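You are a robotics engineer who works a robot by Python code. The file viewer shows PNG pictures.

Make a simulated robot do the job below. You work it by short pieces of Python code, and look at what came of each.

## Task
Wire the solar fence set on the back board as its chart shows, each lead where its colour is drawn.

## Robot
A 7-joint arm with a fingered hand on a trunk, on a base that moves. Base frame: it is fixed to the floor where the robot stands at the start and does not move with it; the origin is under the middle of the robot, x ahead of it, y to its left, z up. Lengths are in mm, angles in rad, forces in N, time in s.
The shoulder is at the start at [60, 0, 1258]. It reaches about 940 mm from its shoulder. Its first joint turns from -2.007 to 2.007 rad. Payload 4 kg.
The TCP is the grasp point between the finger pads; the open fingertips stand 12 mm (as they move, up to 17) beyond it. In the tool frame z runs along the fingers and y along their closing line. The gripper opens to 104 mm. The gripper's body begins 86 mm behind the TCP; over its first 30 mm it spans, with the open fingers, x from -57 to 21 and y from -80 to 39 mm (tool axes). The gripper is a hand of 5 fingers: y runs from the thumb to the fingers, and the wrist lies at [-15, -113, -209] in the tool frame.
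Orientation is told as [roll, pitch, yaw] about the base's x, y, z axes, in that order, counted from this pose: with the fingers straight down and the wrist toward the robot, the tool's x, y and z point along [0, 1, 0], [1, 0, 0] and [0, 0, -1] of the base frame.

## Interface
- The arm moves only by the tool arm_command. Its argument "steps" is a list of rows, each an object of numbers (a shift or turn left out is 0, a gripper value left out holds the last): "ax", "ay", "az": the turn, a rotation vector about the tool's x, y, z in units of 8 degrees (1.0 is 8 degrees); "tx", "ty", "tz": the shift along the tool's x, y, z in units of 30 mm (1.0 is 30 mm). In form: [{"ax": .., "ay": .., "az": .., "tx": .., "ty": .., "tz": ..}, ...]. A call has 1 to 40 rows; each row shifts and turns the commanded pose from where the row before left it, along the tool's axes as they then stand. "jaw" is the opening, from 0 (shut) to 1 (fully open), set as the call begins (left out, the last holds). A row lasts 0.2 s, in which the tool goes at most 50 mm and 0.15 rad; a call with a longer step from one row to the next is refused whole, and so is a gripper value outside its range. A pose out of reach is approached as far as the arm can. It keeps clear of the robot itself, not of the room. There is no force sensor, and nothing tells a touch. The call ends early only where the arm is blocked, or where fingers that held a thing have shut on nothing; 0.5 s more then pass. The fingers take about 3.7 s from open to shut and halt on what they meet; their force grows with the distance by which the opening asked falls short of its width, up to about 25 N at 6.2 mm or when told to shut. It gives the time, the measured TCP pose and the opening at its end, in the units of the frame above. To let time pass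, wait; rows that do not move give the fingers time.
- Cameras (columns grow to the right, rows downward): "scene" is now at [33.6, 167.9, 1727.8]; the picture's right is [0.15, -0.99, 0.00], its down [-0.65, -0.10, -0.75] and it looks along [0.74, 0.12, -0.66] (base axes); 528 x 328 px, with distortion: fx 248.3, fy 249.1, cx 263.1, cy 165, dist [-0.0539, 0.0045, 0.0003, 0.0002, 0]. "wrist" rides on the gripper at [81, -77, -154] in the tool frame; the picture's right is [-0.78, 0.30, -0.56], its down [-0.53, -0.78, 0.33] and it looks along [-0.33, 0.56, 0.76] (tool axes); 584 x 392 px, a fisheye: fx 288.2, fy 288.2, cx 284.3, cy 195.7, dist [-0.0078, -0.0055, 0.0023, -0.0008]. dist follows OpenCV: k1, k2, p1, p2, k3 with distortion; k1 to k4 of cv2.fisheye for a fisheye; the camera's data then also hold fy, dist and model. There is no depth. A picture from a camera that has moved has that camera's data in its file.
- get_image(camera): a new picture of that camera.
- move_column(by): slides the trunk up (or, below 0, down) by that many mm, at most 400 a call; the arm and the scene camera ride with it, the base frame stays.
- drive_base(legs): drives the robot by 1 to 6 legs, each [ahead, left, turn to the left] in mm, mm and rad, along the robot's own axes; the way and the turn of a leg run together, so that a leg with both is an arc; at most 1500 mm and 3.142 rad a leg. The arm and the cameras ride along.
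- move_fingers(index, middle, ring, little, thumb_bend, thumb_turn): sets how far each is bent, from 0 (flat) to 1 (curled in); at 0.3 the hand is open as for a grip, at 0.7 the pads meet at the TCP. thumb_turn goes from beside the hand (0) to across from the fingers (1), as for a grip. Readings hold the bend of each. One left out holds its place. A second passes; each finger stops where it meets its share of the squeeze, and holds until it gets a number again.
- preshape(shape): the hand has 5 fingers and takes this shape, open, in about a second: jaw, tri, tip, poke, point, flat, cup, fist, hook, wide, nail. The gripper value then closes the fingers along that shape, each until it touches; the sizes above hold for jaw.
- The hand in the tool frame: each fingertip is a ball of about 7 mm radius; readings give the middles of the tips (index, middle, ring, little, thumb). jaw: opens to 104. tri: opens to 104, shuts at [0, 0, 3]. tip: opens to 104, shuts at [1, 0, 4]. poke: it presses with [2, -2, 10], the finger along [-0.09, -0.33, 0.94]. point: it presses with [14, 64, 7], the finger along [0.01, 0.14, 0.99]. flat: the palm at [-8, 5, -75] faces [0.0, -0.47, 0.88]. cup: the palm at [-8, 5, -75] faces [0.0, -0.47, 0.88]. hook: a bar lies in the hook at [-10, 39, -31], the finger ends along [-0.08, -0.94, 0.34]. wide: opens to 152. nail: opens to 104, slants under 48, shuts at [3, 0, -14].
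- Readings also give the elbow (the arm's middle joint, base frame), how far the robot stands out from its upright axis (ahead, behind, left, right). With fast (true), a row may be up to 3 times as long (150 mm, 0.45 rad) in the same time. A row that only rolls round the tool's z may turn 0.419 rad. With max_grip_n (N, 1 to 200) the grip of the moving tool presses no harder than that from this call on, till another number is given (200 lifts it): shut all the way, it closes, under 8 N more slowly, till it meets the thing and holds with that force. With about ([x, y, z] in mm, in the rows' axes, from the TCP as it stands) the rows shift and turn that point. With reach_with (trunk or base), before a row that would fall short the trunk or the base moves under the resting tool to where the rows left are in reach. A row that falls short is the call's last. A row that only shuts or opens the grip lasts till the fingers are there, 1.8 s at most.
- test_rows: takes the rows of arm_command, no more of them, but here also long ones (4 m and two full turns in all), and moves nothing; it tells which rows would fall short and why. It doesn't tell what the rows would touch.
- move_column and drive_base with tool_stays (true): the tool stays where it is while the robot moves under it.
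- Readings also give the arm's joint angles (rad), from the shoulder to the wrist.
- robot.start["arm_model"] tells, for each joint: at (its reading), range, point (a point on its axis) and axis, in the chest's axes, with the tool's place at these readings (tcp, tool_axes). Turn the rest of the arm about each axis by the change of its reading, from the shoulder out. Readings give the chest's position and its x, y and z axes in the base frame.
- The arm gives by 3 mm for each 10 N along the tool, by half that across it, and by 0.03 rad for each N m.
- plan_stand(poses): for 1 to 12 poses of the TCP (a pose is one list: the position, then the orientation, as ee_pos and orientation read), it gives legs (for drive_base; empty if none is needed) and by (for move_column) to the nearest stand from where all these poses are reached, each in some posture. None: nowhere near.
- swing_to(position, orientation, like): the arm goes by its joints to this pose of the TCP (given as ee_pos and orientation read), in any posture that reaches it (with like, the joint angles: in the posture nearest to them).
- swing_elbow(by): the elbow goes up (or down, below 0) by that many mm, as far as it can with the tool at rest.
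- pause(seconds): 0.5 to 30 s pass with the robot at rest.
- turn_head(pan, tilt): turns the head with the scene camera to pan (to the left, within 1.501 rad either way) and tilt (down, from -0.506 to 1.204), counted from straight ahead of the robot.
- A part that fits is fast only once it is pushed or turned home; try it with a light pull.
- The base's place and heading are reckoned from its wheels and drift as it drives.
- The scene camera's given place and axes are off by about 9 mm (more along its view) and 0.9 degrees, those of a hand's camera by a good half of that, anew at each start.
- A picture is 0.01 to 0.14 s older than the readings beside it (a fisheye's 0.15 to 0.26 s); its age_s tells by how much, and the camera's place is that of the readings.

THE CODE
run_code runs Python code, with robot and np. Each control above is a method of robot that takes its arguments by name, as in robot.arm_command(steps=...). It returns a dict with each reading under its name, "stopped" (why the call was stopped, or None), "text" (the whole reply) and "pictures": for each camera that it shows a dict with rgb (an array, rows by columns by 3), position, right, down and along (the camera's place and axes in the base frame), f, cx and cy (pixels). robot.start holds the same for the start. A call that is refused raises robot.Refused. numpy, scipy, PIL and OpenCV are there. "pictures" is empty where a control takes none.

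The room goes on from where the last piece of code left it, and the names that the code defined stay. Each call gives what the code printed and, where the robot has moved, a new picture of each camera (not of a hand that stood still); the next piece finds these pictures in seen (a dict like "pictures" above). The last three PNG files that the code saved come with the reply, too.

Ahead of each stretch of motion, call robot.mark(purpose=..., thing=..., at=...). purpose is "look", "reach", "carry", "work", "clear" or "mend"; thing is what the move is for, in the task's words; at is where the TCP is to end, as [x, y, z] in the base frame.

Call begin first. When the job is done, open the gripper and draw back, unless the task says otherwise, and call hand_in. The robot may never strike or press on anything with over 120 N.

Request:
begin()

```text
The code runs in /workdir/runs/start0.
t: 0.0
ee_pos: [465.6, -89.2, 1518.7]
orientation: [-0.002, 0.0, 0.003]
finger_gap: 103.7
shape: jaw
bend: [0.3, 0.3, 0.3, 0.3, 0.3, 0.97]
fingertips: [[5.8, 58.1, 3.0], [-11.2, 59.5, 4.3], [-27.0, 59.0, -0.1], [-43.0, 57.5, -18.6], [0.0, -58.2, 2.4]]
joint angles: [-0.709, -0.098, -0.934, 1.271, 0.073, 1.302, -0.248]
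elbow: [34.1, -22.5, 1604.9]
trunk travel left (down, up): [-838.0, 152.0]
robot x, y, heading: [1.4, -2.5, 0.0]
stands out: [542.0, 276.0, 276.0, 276.0]
chest position: [1.1, -0.0, 1258.6]
chest axes: [[1.0, 0.0, -0.0007], [0.0, 1.0, -0.0004], [0.0007, 0.0004, 1.0]]
head pan, tilt: [0.155, 0.723]
at 0 s; pictures: scene, wrist
```

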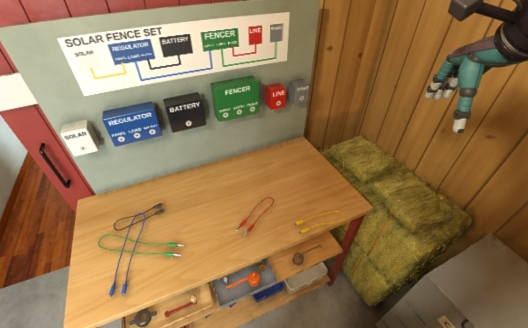

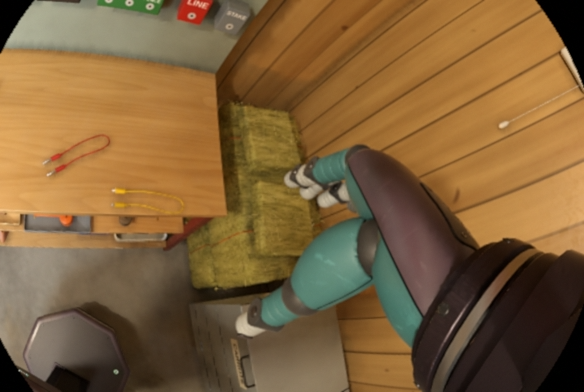

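```python
from PIL import Image
import cv2, json
s=robot.start
print(s.keys())
for k,v in s.items():
    if k not in('pictures','text'): print(k,v)
for c,p in s['pictures'].items():
    print(c,{k:v for k,v in p.items() if k!='rgb'})
def up(rgb,box=None,k=4,name='a.png'):
    im=Image.fromarray(np.asarray(rgb,dtype=np.uint8))
    if box: im=im.crop(box)
    im=im.resize((im.width*k,im.height*k),Image.BICUBIC); im.save(name)
up(s['pictures']['scene']['rgb'],(40,0,330,170),5,'a.png')
up(s['pictures']['scene']['rgb'],(60,170,380,328),4,'b.png')
```

```text
dict_keys(['stopped', 'text', 't', 'ee_pos', 'orientation', 'finger_gap', 'shape', 'bend', 'fingertips', 'joint angles', 'elbow', 'trunk travel left (down, up)', 'robot x, y, heading', 'stands out', 'chest position', 'chest axes', 'head pan, tilt', 'pictures', 'arm_model'])
stopped None
t 0.0
ee_pos [465.6, -89.2, 1518.7]
orientation [-0.002, 0.0, 0.003]
finger_gap 103.7
shape jaw
bend [0.3, 0.3, 0.3, 0.3, 0.3, 0.97]
fingertips [[5.8, 58.1, 3.0], [-11.2, 59.5, 4.3], [-27.0, 59.0, -0.1], [-43.0, 57.5, -18.6], [0.0, -58.2, 2.4]]
joint angles [-0.709, -0.098, -0.934, 1.271, 0.073, 1.302, -0.248]
elbow [34.1, -22.5, 1604.9]
trunk travel left (down, up) [-838.0, 152.0]
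robot x, y, heading [1.4, -2.5, 0.0]
stands out [542.0, 276.0, 276.0, 276.0]
chest position [1.1, -0.0, 1258.6]
chest axes [[1.0, 0.0, -0.0007], [0.0, 1.0, -0.0004], [0.0007, 0.0004, 1.0]]
head pan, tilt [0.155, 0.723]
arm_model {'at': [-0.70843, -0.09791, -0.93427, 1.2699, 0.07295, 1.30149, -0.24696], 'range': [[-1.95477, 1.95477], [-0.31416, 2.70526], [-2.56563, 2.56563], [0.03491, 2.6529], [-2.86234, 2.86234], [-2.00713, 2.00713], [-3.00197, 3.00197]], 'point': [[59.2, -0.4, -99.8], [59.2, -0.4, 0.2], [51.3, -7.2, 104.6], [33.0, -22.8, 348.5], [134.5, -49.1, 387.7], [350.3, -105.0, 471.3], [392.4, -104.9, 415.4]], 'axis': [[0.0007, 0.0004, -1.0], [-0.6507, 0.7594, -0.0002], [-0.0749, -0.0639, 0.9951], [0.221, 0.9721, 0.0791], [0.9065, -0.2347, 0.3509], [0.1942, 0.9699, 0.1469], [0.6025, 0.0002, -0.7981]], 'slides': [False, False, False, False, False, False, False], 'tcp': [463.9, -90.0, 262.1], 'tool_axes': [[-0.0009, 1.0, -0.0004], [1.0, 0.0009, 0.0009], [0.0009, -0.0004, -1.0]]}
scene {'position': array([  33.6,  167.9, 1727.8]), 'right': array([ 1.550e-01, -9.879e-01,  3.000e-04]), 'down': array([-0.6533, -0.1027, -0.7501]), 'along': array([ 0.7411,  0.1161, -0.6613]), 'f': 248.3, 'cx': 263.1, 'cy': 165.0, 'fy': 249.1, 'dist': array([-0.0539,  0.0045,  0.0003,  0.0002,  0.    ]), 'model': 'radial', 'age_s': 0.04}
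wrist {'position': array([ 389.8,   -6.6, 1674.5]), 'right': array([ 0.2975, -0.7745,  0.5583]), 'down': array([-0.7754, -0.5372, -0.3321]), 'along': array([ 0.5571, -0.3341, -0.7604]), 'f': 288.2, 'cx': 284.3, 'cy': 195.7, 'fy': 288.2, 'dist': array([-0.0078, -0.0055,  0.0023, -0.0008]), 'model': 'fisheye', 'age_s': 0.186}
at 0 s; pictures: a.png, b.png
```

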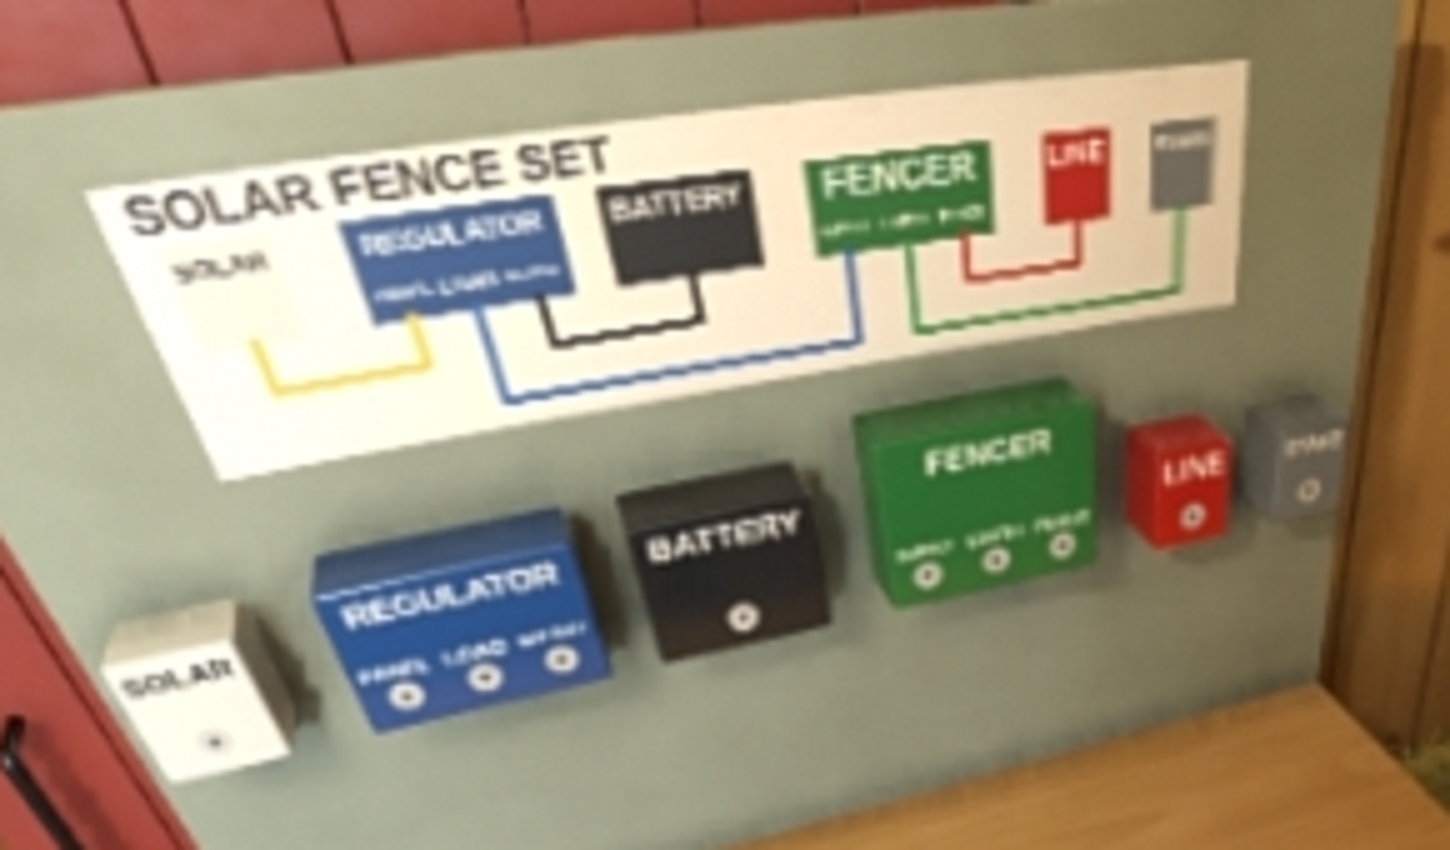

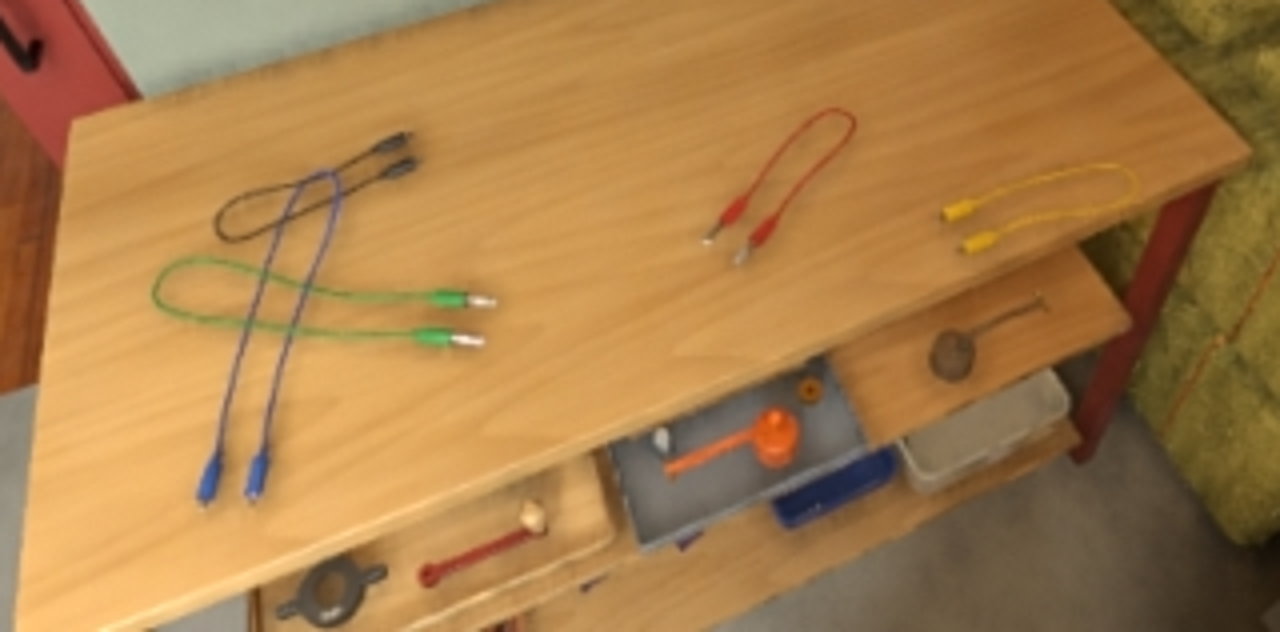

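```python
from scipy.spatial.transform import Rotation as Rot
from scipy.optimize import least_squares
from PIL import ImageDraw
np.set_printoptions(precision=3,suppress=True,linewidth=150)
def camR(p):
    R=np.array([p['right'],p['down'],p['along']],float).T
    u,_,vt=np.linalg.svd(R); return u@vt
def K(p): return np.array([[p['f'],0,p['cx']],[0,p['fy'],p['cy']],[0,0,1.]])
def ray_c(p,uv):
    uv=np.array(uv,float).reshape(-1,1,2)
    if p['model']=='fisheye':
        m=(uv.reshape(-1,2)-[p['cx'],p['cy']])/[p['f'],p['fy']]
        td=np.linalg.norm(m,axis=1); th=td.copy(); k=p['dist']
        for i in range(20): th=td/(1+k[0]*th**2+k[1]*th**4+k[2]*th**6+k[3]*th**8)
        d=np.c_[m/np.maximum(td,1e-9)[:,None]*np.sin(th)[:,None],np.cos(th)]
    else:
        n=cv2.undistortPointsIter(uv,K(p),np.array(p['dist']),None,None,(3,50,1e-9)).reshape(-1,2) if hasattr(cv2,'undistortPointsIter') else cv2.undistortPoints(uv,K(p),np.array(p['dist'])).reshape(-1,2)
        d=np.c_[n,np.ones(len(n))]
    return d/np.linalg.norm(d,axis=1)[:,None]
def ray(p,uv):
    d=ray_c(p,uv)@camR(p).T
    return d[0] if np.ndim(uv)==1 else d
def proj(p,X):
    one=np.ndim(X)==1
    c=(np.array(X,float).reshape(-1,3)-p['position'])@camR(p)
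    k=p['dist']
    if p['model']=='fisheye':
        r=np.linalg.norm(c[:,:2],axis=1); th=np.arctan2(r,c[:,2])
        td=th*(1+k[0]*th**2+k[1]*th**4+k[2]*th**6+k[3]*th**8)
        m=c[:,:2]/np.maximum(r,1e-9)[:,None]*td[:,None]
    else:
        x,y=c[:,0]/c[:,2],c[:,1]/c[:,2]; r2=x*x+y*y; q=1+k[0]*r2+k[1]*r2**2+k[4]*r2**3
        m=np.c_[x*q+2*k[2]*x*y+k[3]*(r2+2*x*x),y*q+k[2]*(r2+2*y*y)+2*k[3]*x*y]
    uv=m*[p['f'],p['fy']]+[p['cx'],p['cy']]
    return uv[0] if one else uv
def tri(obs):
    A=np.zeros((3,3));b=np.zeros(3)
    for p,uv in obs:
        d=ray(p,uv);M=np.eye(3)-np.outer(d,d);A+=M;b+=M@p['position']
    X=np.linalg.solve(A,b)
    return X,[np.round(proj(p,X)-uv,1) for p,uv in obs]
def onz(p,uv,z):
    d=ray(p,uv); return p['position']+d*(z-p['position'][2])/d[2]
def zoom(p,box=None,k=4,name='a.png',pts=None,step=10,save=True):
    rgb=p['rgb'] if isinstance(p,dict) else p
    im=Image.fromarray(np.asarray(rgb,dtype=np.uint8))
    if box is None: box=(0,0,im.width,im.height)
    box=tuple(int(round(b)) for b in box)
    im=im.crop(box); im=im.resize((im.width*k,im.height*k),Image.BICUBIC)
    d=ImageDraw.Draw(im)
    for u in range((box[0]//step+1)*step,box[2],step):
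        x=(u-box[0]+.5)*k; d.line([x,0,x,6],fill='cyan'); d.text((x-8,7),str(u),fill='cyan')
    for v in range((box[1]//step+1)*step,box[3],step):
        y=(v-box[1]+.5)*k; d.line([0,y,6,y],fill='cyan'); d.text((8,y-5),str(v),fill='cyan')
    if pts is not None:
        for u,v in pts:
            x=(u-box[0]+.5)*k;y=(v-box[1]+.5)*k
            d.line([x-4,y,x+4,y],fill='magenta');d.line([x,y-4,x,y+4],fill='magenta')
    if save: im.save(name)
    return im
S0=s['pictures']['scene'];W0=s['pictures']['wrist']
zoom(W0,(20,0,270,240),5,'a.png',step=20)
zoom(S0,(200,70,390,250),6,'b.png',step=20)
```

```text
at 0 s; pictures: a.png, b.png
```

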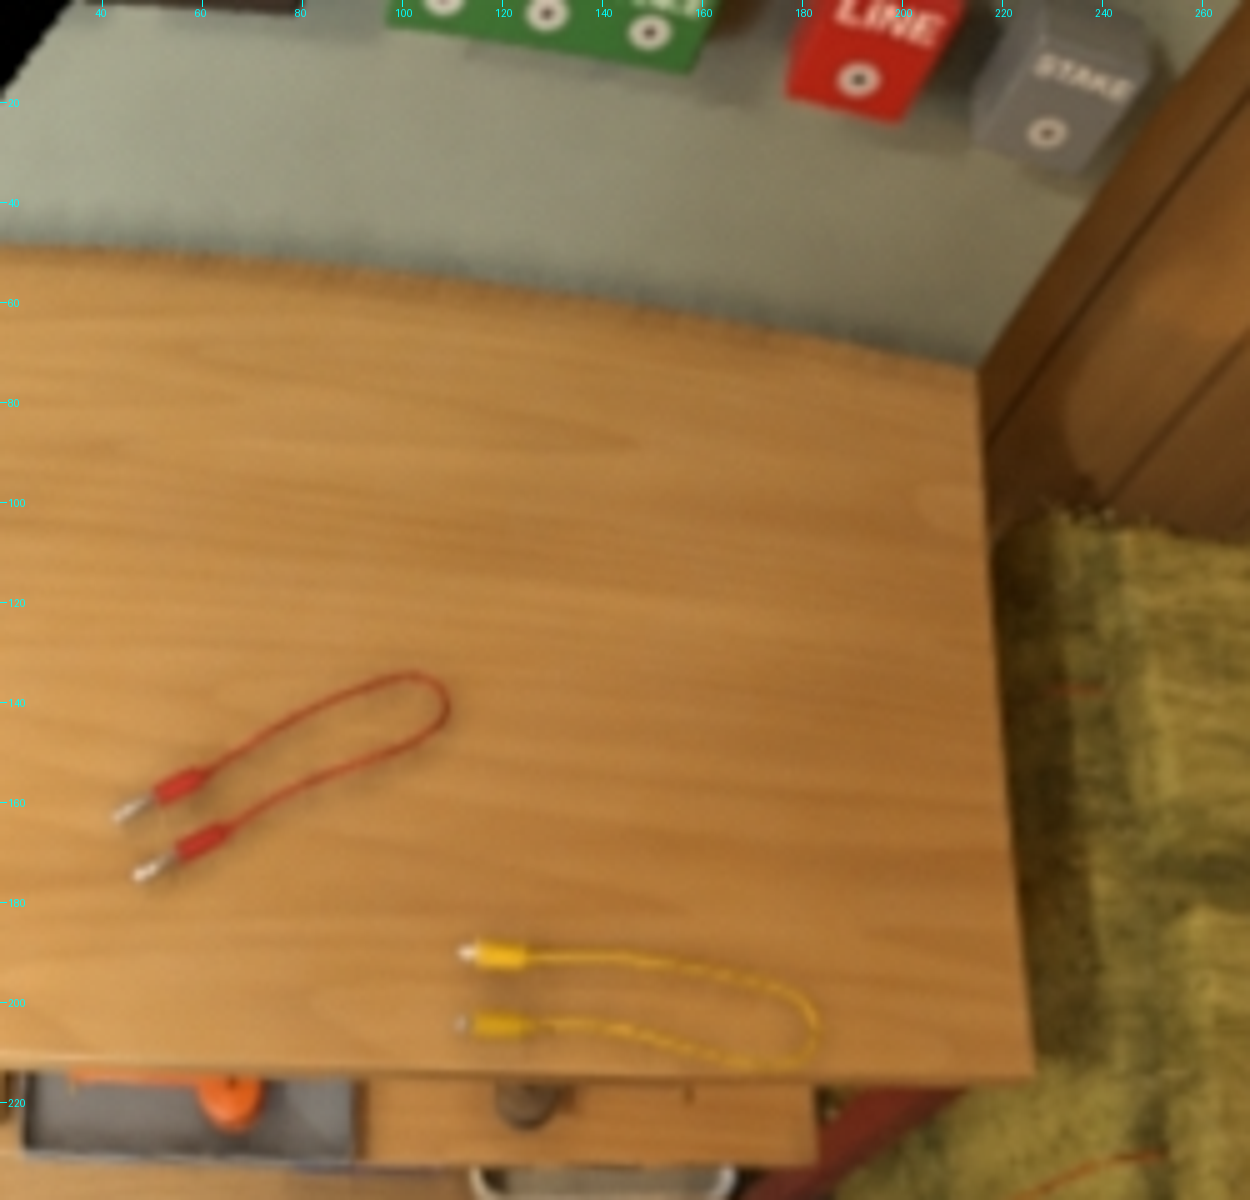

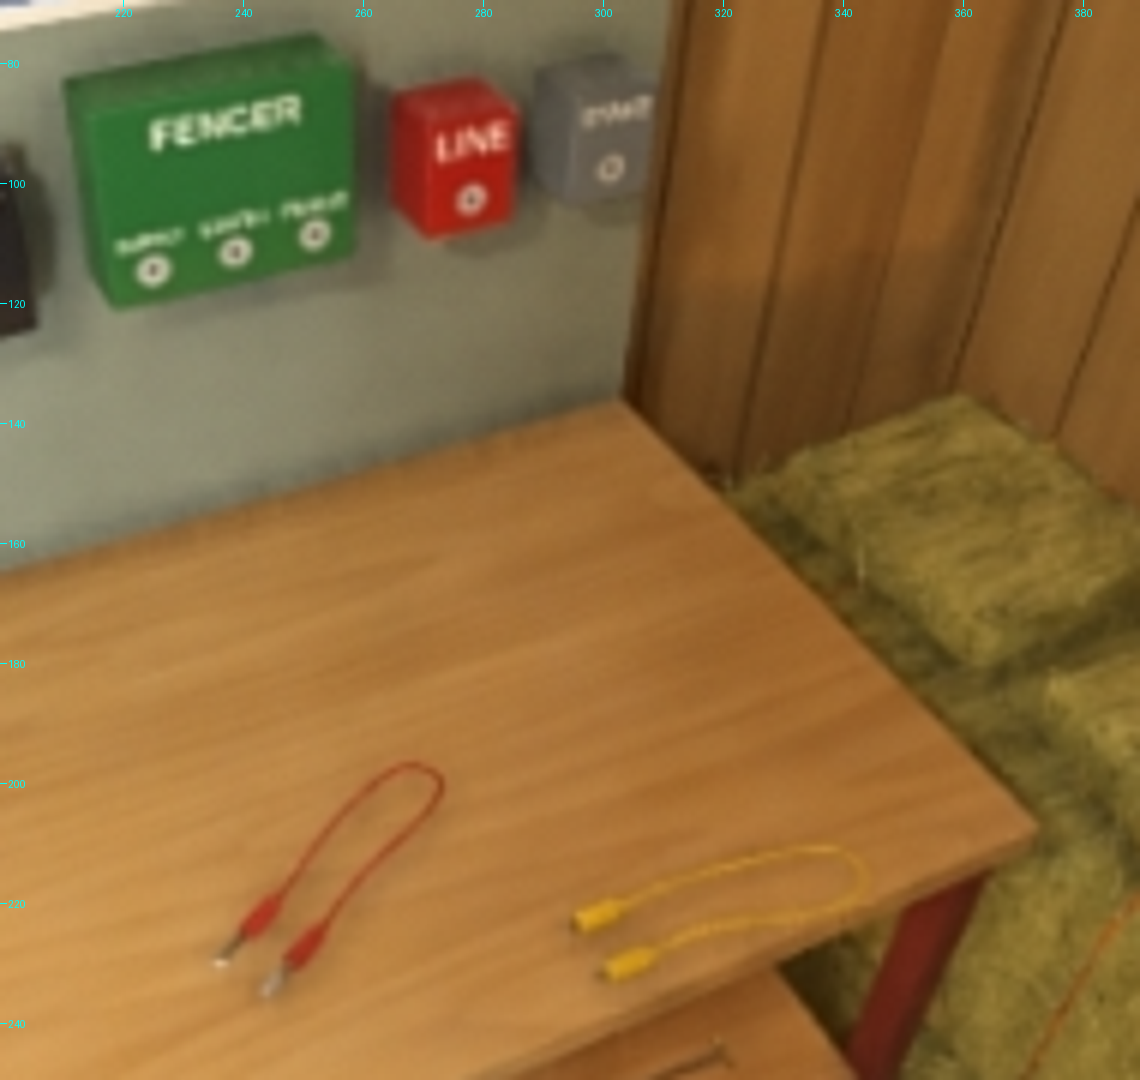

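```python
def z2(box,k,x,y): return np.array([box[0]+x/k-.5,box[1]+y/k-.5])
A=lambda x,y:z2((20,0),5,x,y);B=lambda x,y:z2((200,70),6,x,y)
pairs={'stake':((1047,132),(610,167)),'line':((858,78),(471,199)),'fence':((649,33),(315,234)),'earth':((547,13),(235,252)),
'backR':((977,370),(622,398)),'frontR':((1035,1075),(1038,826)),'r1':((180,785),(260,917)),'r2':((203,843),(305,947)),'y1':((502,955),(598,915)),'y2':((500,1025),(630,963))}
for n,(a,b) in pairs.items(): print(n,*tri([(W0,A(*a)),(S0,B(*b))]))
```

```text
stake [1183.996  155.111 1166.683] [array([ 0.1, -1.5]), array([0.5, 0.9])]
line [1121.524  264.264 1162.031] [array([ 0.1, -1. ]), array([0.3, 0.6])]
fence [1054.084  379.011 1157.483] [array([ 0.1, -1. ]), array([0.3, 0.6])]
earth [1023.458  436.284 1154.555] [array([ 0.1, -0.8]), array([0.2, 0.5])]
backR [1273.708  119.37   881.95 ] [array([-0.1, -0.7]), array([0.3, 0.4])]
frontR [ 782.076 -195.962  882.697] [array([0.4, 0.6]), array([-0.5, -0.2])]
r1 [632.928 348.994 864.199] [array([0.2, 0.7]), array([-0.3, -0.4])]
r2 [614.369 313.315 862.74 ] [array([0.2, 0.6]), array([-0.3, -0.3])]
y1 [661.602 117.239 876.943] [array([0.3, 0.8]), array([-0.5, -0.4])]
y2 [625.963  94.774 877.602] [array([0.5, 1. ]), array([-0.6, -0.5])]
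at 0 s; pictures: none, as the robot has not moved
```

```python
C=lambda x,y:z2((60,170),4,x,y)
zt=870
for n,uv in {'backL':C(72,122),'boardL':C(142,100),'backR':B(622,398),'frontR':B(1038,826),'front2':C(260,585),'front3':C(620,432),'left2':C(18,620),
 'b1 back':C(216,455),'b1 tip':C(205,505),'b2 back':C(262,452),'b2 tip':C(253,502),'k1b':C(375,150),'k1t':C(412,136),'k2b':C(382,175),'k2t':C(418,162),
 'g1b':C(430,298),'g1t':C(495,303),'g2b':C(415,336),'g2t':C(483,342),'r1b':C(745,198),'r1t':C(706,242),'r2b':C(776,216),'r2t':C(737,262),'y1b':C(975,205),'y1t':C(938,216),'y2b':C(997,237),'y2t':C(958,249),'bloop':C(325,172),'gloop':C(155,290),'kloop':C(218,225),'rloop':C(845,110),'yloop':C(1137,185)}.items():
    print(n,onz(S0,uv,zt).round())
zoom(S0,(0,0,528,328),3,'a.png',step=50)
zoom(W0,None,2,'b.png',step=50)
```

```text
backL [ 620. 1130.  870.]
boardL [ 665. 1069.  870.]
backR [1295.  121.  870.]
frontR [ 792. -204.  870.]
front2 [216. 641. 870.]
front3 [385. 394. 870.]
left2 [155. 818. 870.]
b1 back [304. 735. 870.]
b1 tip [264. 720. 870.]
b2 back [314. 697. 870.]
b2 tip [274. 681. 870.]
k1b [642. 756. 870.]
k1t [668. 724. 870.]
k2b [611. 732. 870.]
k2t [635. 701. 870.]
g1b [481. 615. 870.]
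g1t [486. 550. 870.]
g2b [440. 612. 870.]
g2t [446. 546. 870.]
r1b [646. 337. 870.]
r1t [586. 365. 870.]
r2b [629. 301. 870.]
r2t [569. 329. 870.]
y1b [674.  98. 870.]
y1t [654. 136. 870.]
y2b [638.  75. 870.]
y2t [618. 113. 870.]
bloop [605. 796. 870.]
gloop [441. 891. 870.]
kloop [522. 873. 870.]
rloop [783. 250. 870.]
yloop [726. -72. 870.]
at 0 s; pictures: a.png, b.png
```

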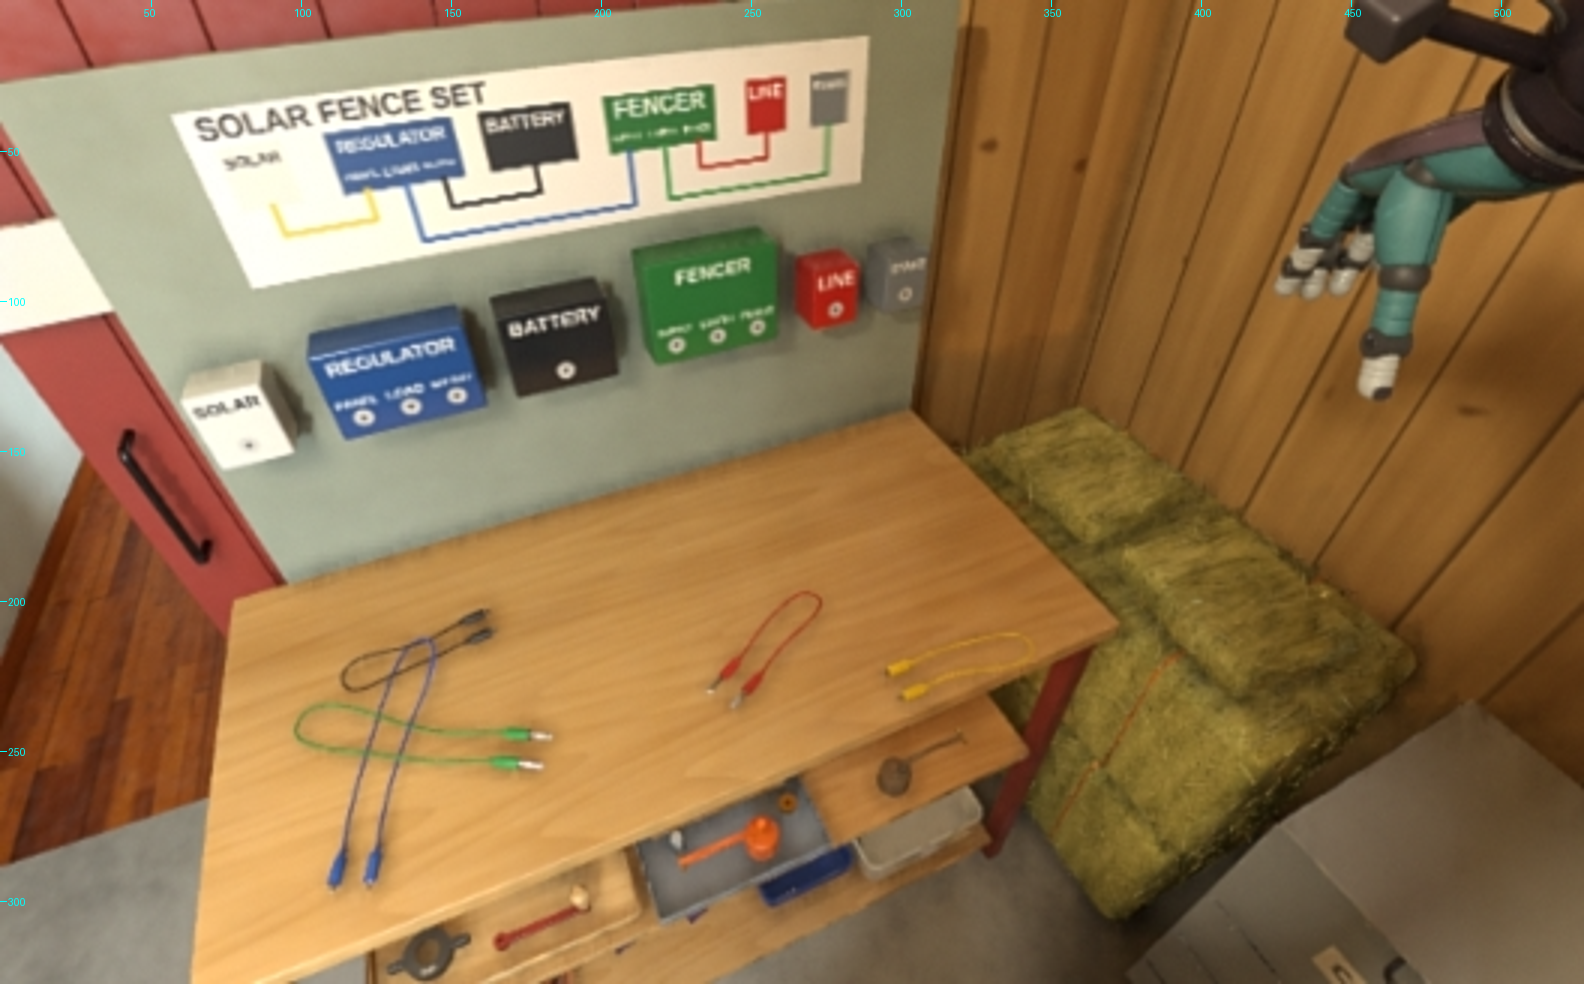

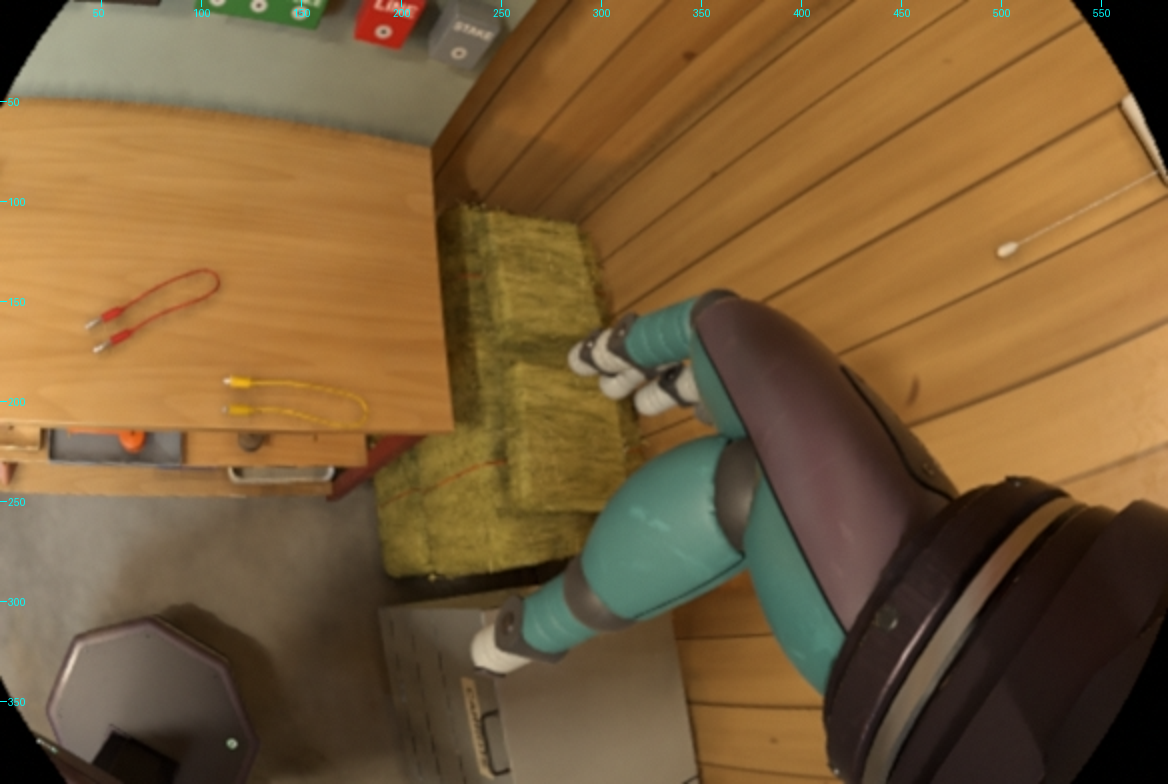

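```python
zoom(W0,(0,190,260,392),5,'a.png',step=20)
zoom(S0,(190,200,400,328),6,'b.png',step=20)
print(s['text'])
```

```text
t: 0.0
ee_pos: [465.6, -89.2, 1518.7]
orientation: [-0.002, 0.0, 0.003]
finger_gap: 103.7
shape: jaw
bend: [0.3, 0.3, 0.3, 0.3, 0.3, 0.97]
fingertips: [[5.8, 58.1, 3.0], [-11.2, 59.5, 4.3], [-27.0, 59.0, -0.1], [-43.0, 57.5, -18.6], [0.0, -58.2, 2.4]]
joint angles: [-0.709, -0.098, -0.934, 1.271, 0.073, 1.302, -0.248]
elbow: [34.1, -22.5, 1604.9]
trunk travel left (down, up): [-838.0, 152.0]
robot x, y, heading: [1.4, -2.5, 0.0]
stands out: [542.0, 276.0, 276.0, 276.0]
chest position: [1.1, -0.0, 1258.6]
chest axes: [[1.0, 0.0, -0.0007], [0.0, 1.0, -0.0004], [0.0007, 0.0004, 1.0]]
head pan, tilt: [0.155, 0.723]
at 0 s; pictures: a.png, b.png
```

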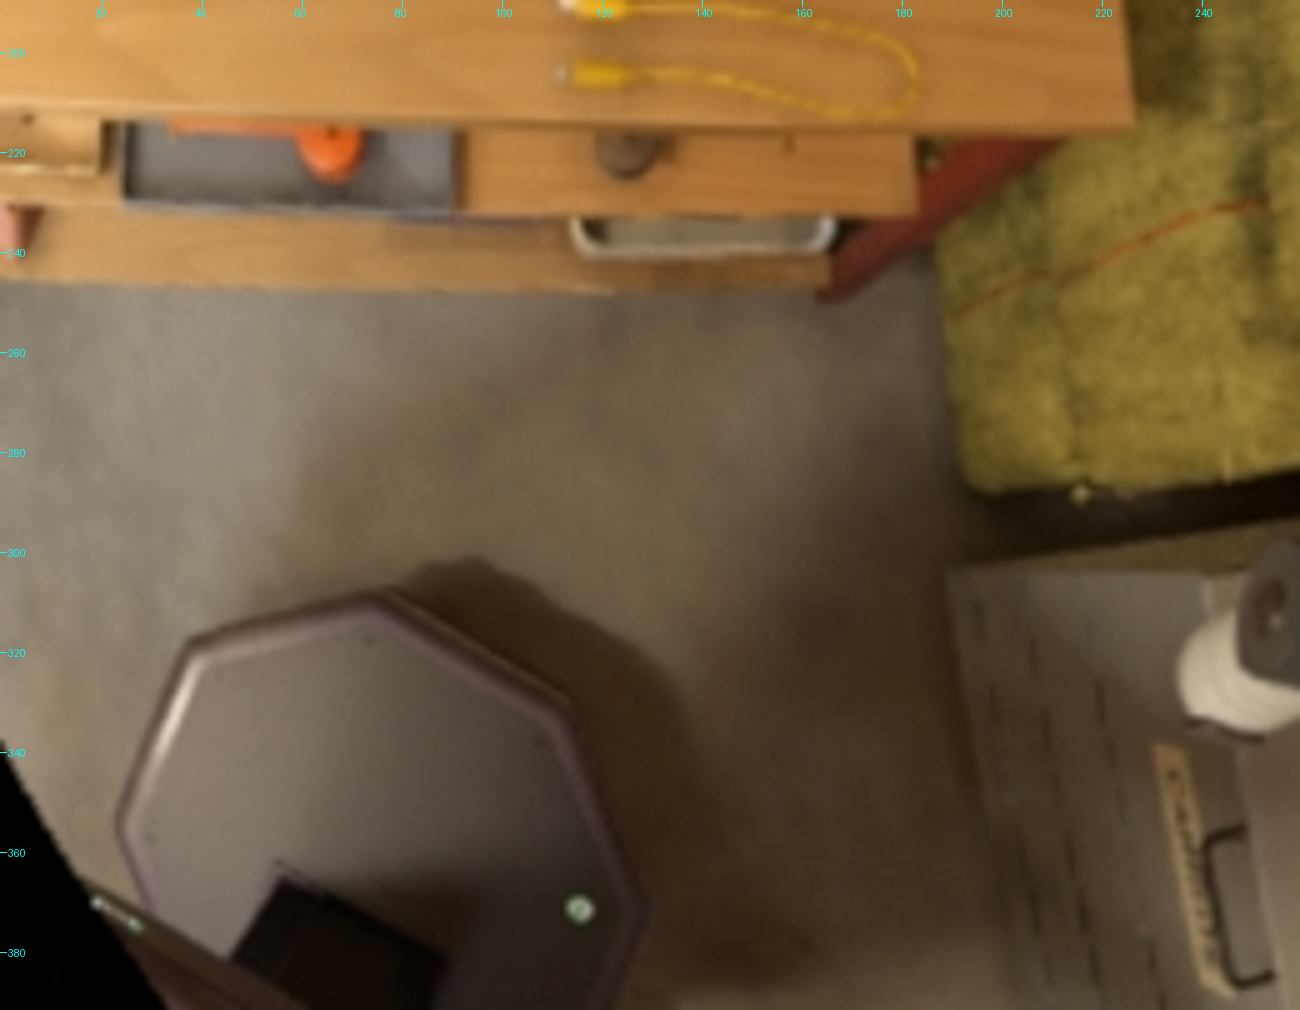

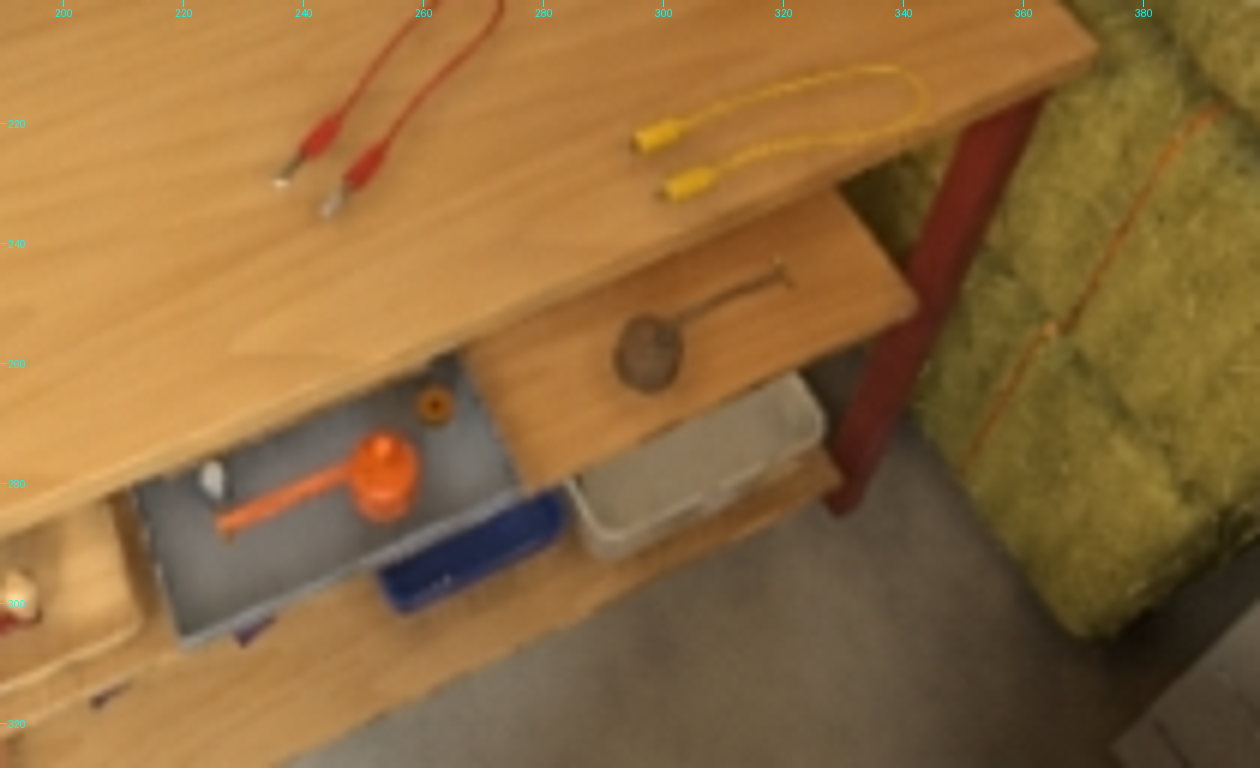

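```python
A2=lambda x,y:z2((0,190),5,x,y);B2=lambda x,y:z2((190,200),6,x,y)
TH=np.radians(34.0)
def Rz(a): return Rot.from_rotvec([0,0,a]).as_matrix()
def Ry(a): return Rot.from_rotvec([0,a,0]).as_matrix()
def Rx(a): return Rot.from_rotvec([a,0,0]).as_matrix()
T_=lambda X: np.array(X)@Rz(TH)      # base->table
B_=lambda X: np.array(X)@Rz(TH).T
for n,(a,b) in {'shelf1':((916,213),(918,310)),'shelf2':((831,285),(840,483)),'foot':((830,302),(843,516)),'hay':((975,490),(1085,640))}.items():
    X,r=tri([(W0,A2(*a)),(S0,B2(*b))]);print(n,T_(X),r)
print('foot',T_(onz(W0,A2(830,302),0)),T_(onz(S0,B2(843,516),0)))
print('hay',T_(onz(W0,A2(965,485),0)),'cab',T_(onz(W0,A2(945,570),0)),T_(onz(W0,A2(1010,1000),0)))
for z in (150,200,250,300): print(z,[onz(W0,A2(*a),z).round()[:2] for a in [(185,640),(385,592),(572,700),(650,895),(113,825)]])
def onu(p,uv,u):
    d=T_(ray(p,uv));o=T_(p['position']);return o+d*(u-o[0])/d[0]
D=lambda x,y:z2((40,0),5,x,y)
sock_px={'solar':D(214,741),'panel':D(407,696),'load':D(485,678),'rbat':D(562,660),'bat':D(743,617),'supply':D(927,575),'earth':D(996,560),'fence':D(1062,545),'line':D(1192,516),'stake':D(1309,490)}
for n,uv in sock_px.items(): print(n,onu(S0,uv,1090).round())
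```

```text
shelf1 [ 572.32  -566.505  487.638] [array([0.6, 0.9]), array([-0.8, -0.5])]
shelf2 [ 574.943 -563.501  122.582] [array([0.4, 0.7]), array([-0.6, -0.4])]
foot [ 567.544 -578.881   39.969] [array([0.6, 0.9]), array([-0.8, -0.6])]
hay [ 337.404 -705.401   94.654] [array([0.5, 0.7]), array([-0.8, -0.4])]
foot [ 579.166 -584.703    0.   ] [ 572.525 -598.262    0.   ]
hay [ 350.05  -720.226    0.   ] cab [ 253.023 -678.446    0.   ] [-281.58  -645.072    0.   ]
150 [array([ 95., 291.]), array([259., 127.]), array([261., -87.]), array([ 110., -235.]), array([-126.,  290.])]
200 [array([105., 281.]), array([263., 122.]), array([265., -85.]), array([ 119., -227.]), array([-110.,  280.])]
250 [array([115., 272.]), array([267., 118.]), array([270., -82.]), array([ 128., -220.]), array([-93., 270.])]
300 [array([124., 262.]), array([272., 113.]), array([274., -79.]), array([ 138., -212.]), array([-76., 260.])]
solar [1090.  438. 1162.]
panel [1090.  297. 1161.]
load [1090.  237. 1160.]
rbat [1090.  176. 1160.]
bat [1090.   24. 1160.]
supply [1090. -142. 1159.]
earth [1090. -209. 1159.]
fence [1090. -275. 1159.]
line [1090. -412. 1158.]
stake [1090. -546. 1158.]
at 0 s; pictures: none, as the robot has not moved
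```

```python
AM=s['arm_model']
R0=np.array([[0,1,0],[1,0,0],[0,0,-1.]]).T
def ori2R(o): return Rot.from_euler('xyz',o).as_matrix()@R0
def R2ori(R): return Rot.from_matrix(R@R0.T).as_euler('xyz')
LOG=[]
last=s
def rec(r,tag=''):
    global last
    last=r; LOG.append((tag,r))
    if r.get('stopped'): print('STOPPED',r['stopped'])
    return r
def leg_to(u,v,head=None):
    x,y,h=last['robot x, y, heading']
    if head is None: head=TH
    tg=B_([u,v,0])[:2]; d=Rz(-h)[:2,:2]@(tg-[x,y]); t=head-h
    if abs(t)>1e-4:
        V=np.array([[np.sin(t),-(1-np.cos(t))],[1-np.cos(t),np.sin(t)]])/t; d=np.linalg.solve(V,d)
    return [float(d[0]),float(d[1]),float(t)]
leg=leg_to(250,310);print(leg)
robot.mark(purpose='reach',thing='blue lead',at=[300,690,880])
r=rec(robot.drive_base(legs=[leg]),'drive1');print(r['text'],r['pictures'].keys())
```

```text
[150.0246162856551, 377.86735287812274, 0.5934119456780721]
t: 2.9
ee_pos: [472.2, 580.4, 1520.3]
orientation: [-0.003, 0.003, 0.579]
finger_gap: 103.7
shape: jaw
bend: [0.3, 0.3, 0.3, 0.3, 0.3, 0.97]
fingertips: [[5.8, 58.1, 3.0], [-11.2, 59.5, 4.3], [-27.0, 59.0, -0.1], [-43.0, 57.5, -18.6], [0.0, -58.2, 2.4]]
joint angles: [-0.709, -0.096, -0.935, 1.269, 0.073, 1.304, -0.248]
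elbow: [78.7, 400.9, 1607.8]
trunk travel left (down, up): [-838.0, 152.0]
robot x, y, heading: [33.0, 403.6, 0.58]
stands out: [542.0, 276.0, 276.0, 276.0]
chest position: [33.6, 399.3, 1257.8]
chest axes: [[0.8376, 0.5463, -0.0007], [-0.5463, 0.8376, -0.0006], [0.0003, 0.0009, 1.0]]
head pan, tilt: [0.155, 0.723] dict_keys([])
at 3 s; pictures: scene, wrist
```

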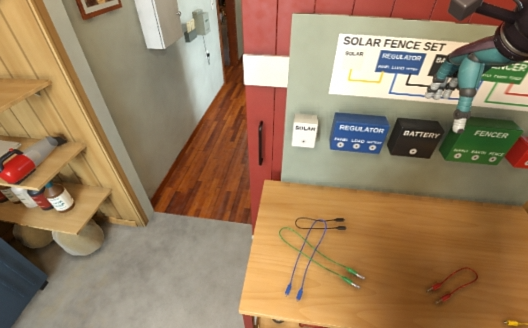

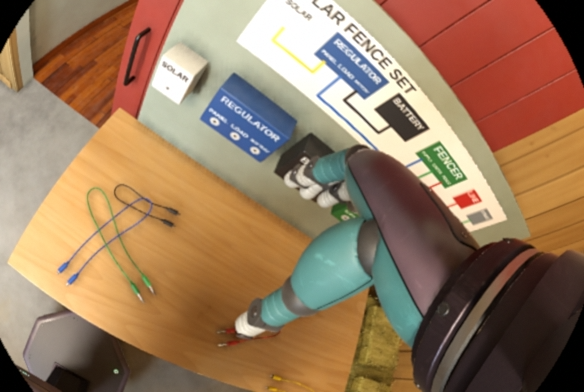

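```python
S1=seen['scene'];W1=seen['wrist']
print({k:v for k,v in W1.items() if k!='rgb'})
g=robot.get_image(camera='wrist');print(g.keys());print(g['text']); print({k:v for k,v in g['pictures']['wrist'].items() if k!='rgb'})
print(np.abs(g['pictures']['wrist']['rgb'].astype(float)-W1['rgb']).mean())
zoom(W1,(40,170,200,310),8,'a.png',step=20)
zoom(W1,(140,0,520,240),4,'b.png',step=20)
zoom(S1,(230,20,528,328),4,'c.png',step=20)
```

```text
{'position': array([ 363.6,  606.8, 1674.4]), 'right': array([ 0.673, -0.486,  0.557]), 'down': array([-0.358, -0.873, -0.331]), 'along': array([ 0.647,  0.023, -0.762]), 'f': 288.2, 'cx': 284.3, 'cy': 195.7, 'fy': 288.2, 'dist': array([-0.008, -0.005,  0.002, -0.001]), 'model': 'fisheye', 'age_s': 0.201}
dict_keys(['stopped', 'text', 'taken', 'pictures'])
taken
{'position': array([ 363.6,  606.8, 1674.4]), 'right': array([ 0.673, -0.486,  0.557]), 'down': array([-0.358, -0.873, -0.331]), 'along': array([ 0.647,  0.023, -0.762]), 'f': 288.2, 'cx': 284.3, 'cy': 195.7, 'fy': 288.2, 'dist': array([-0.008, -0.005,  0.002, -0.001]), 'model': 'fisheye', 'age_s': 0.201}
5.430152711769639
at 3 s; pictures: a.png, b.png, c.png
```

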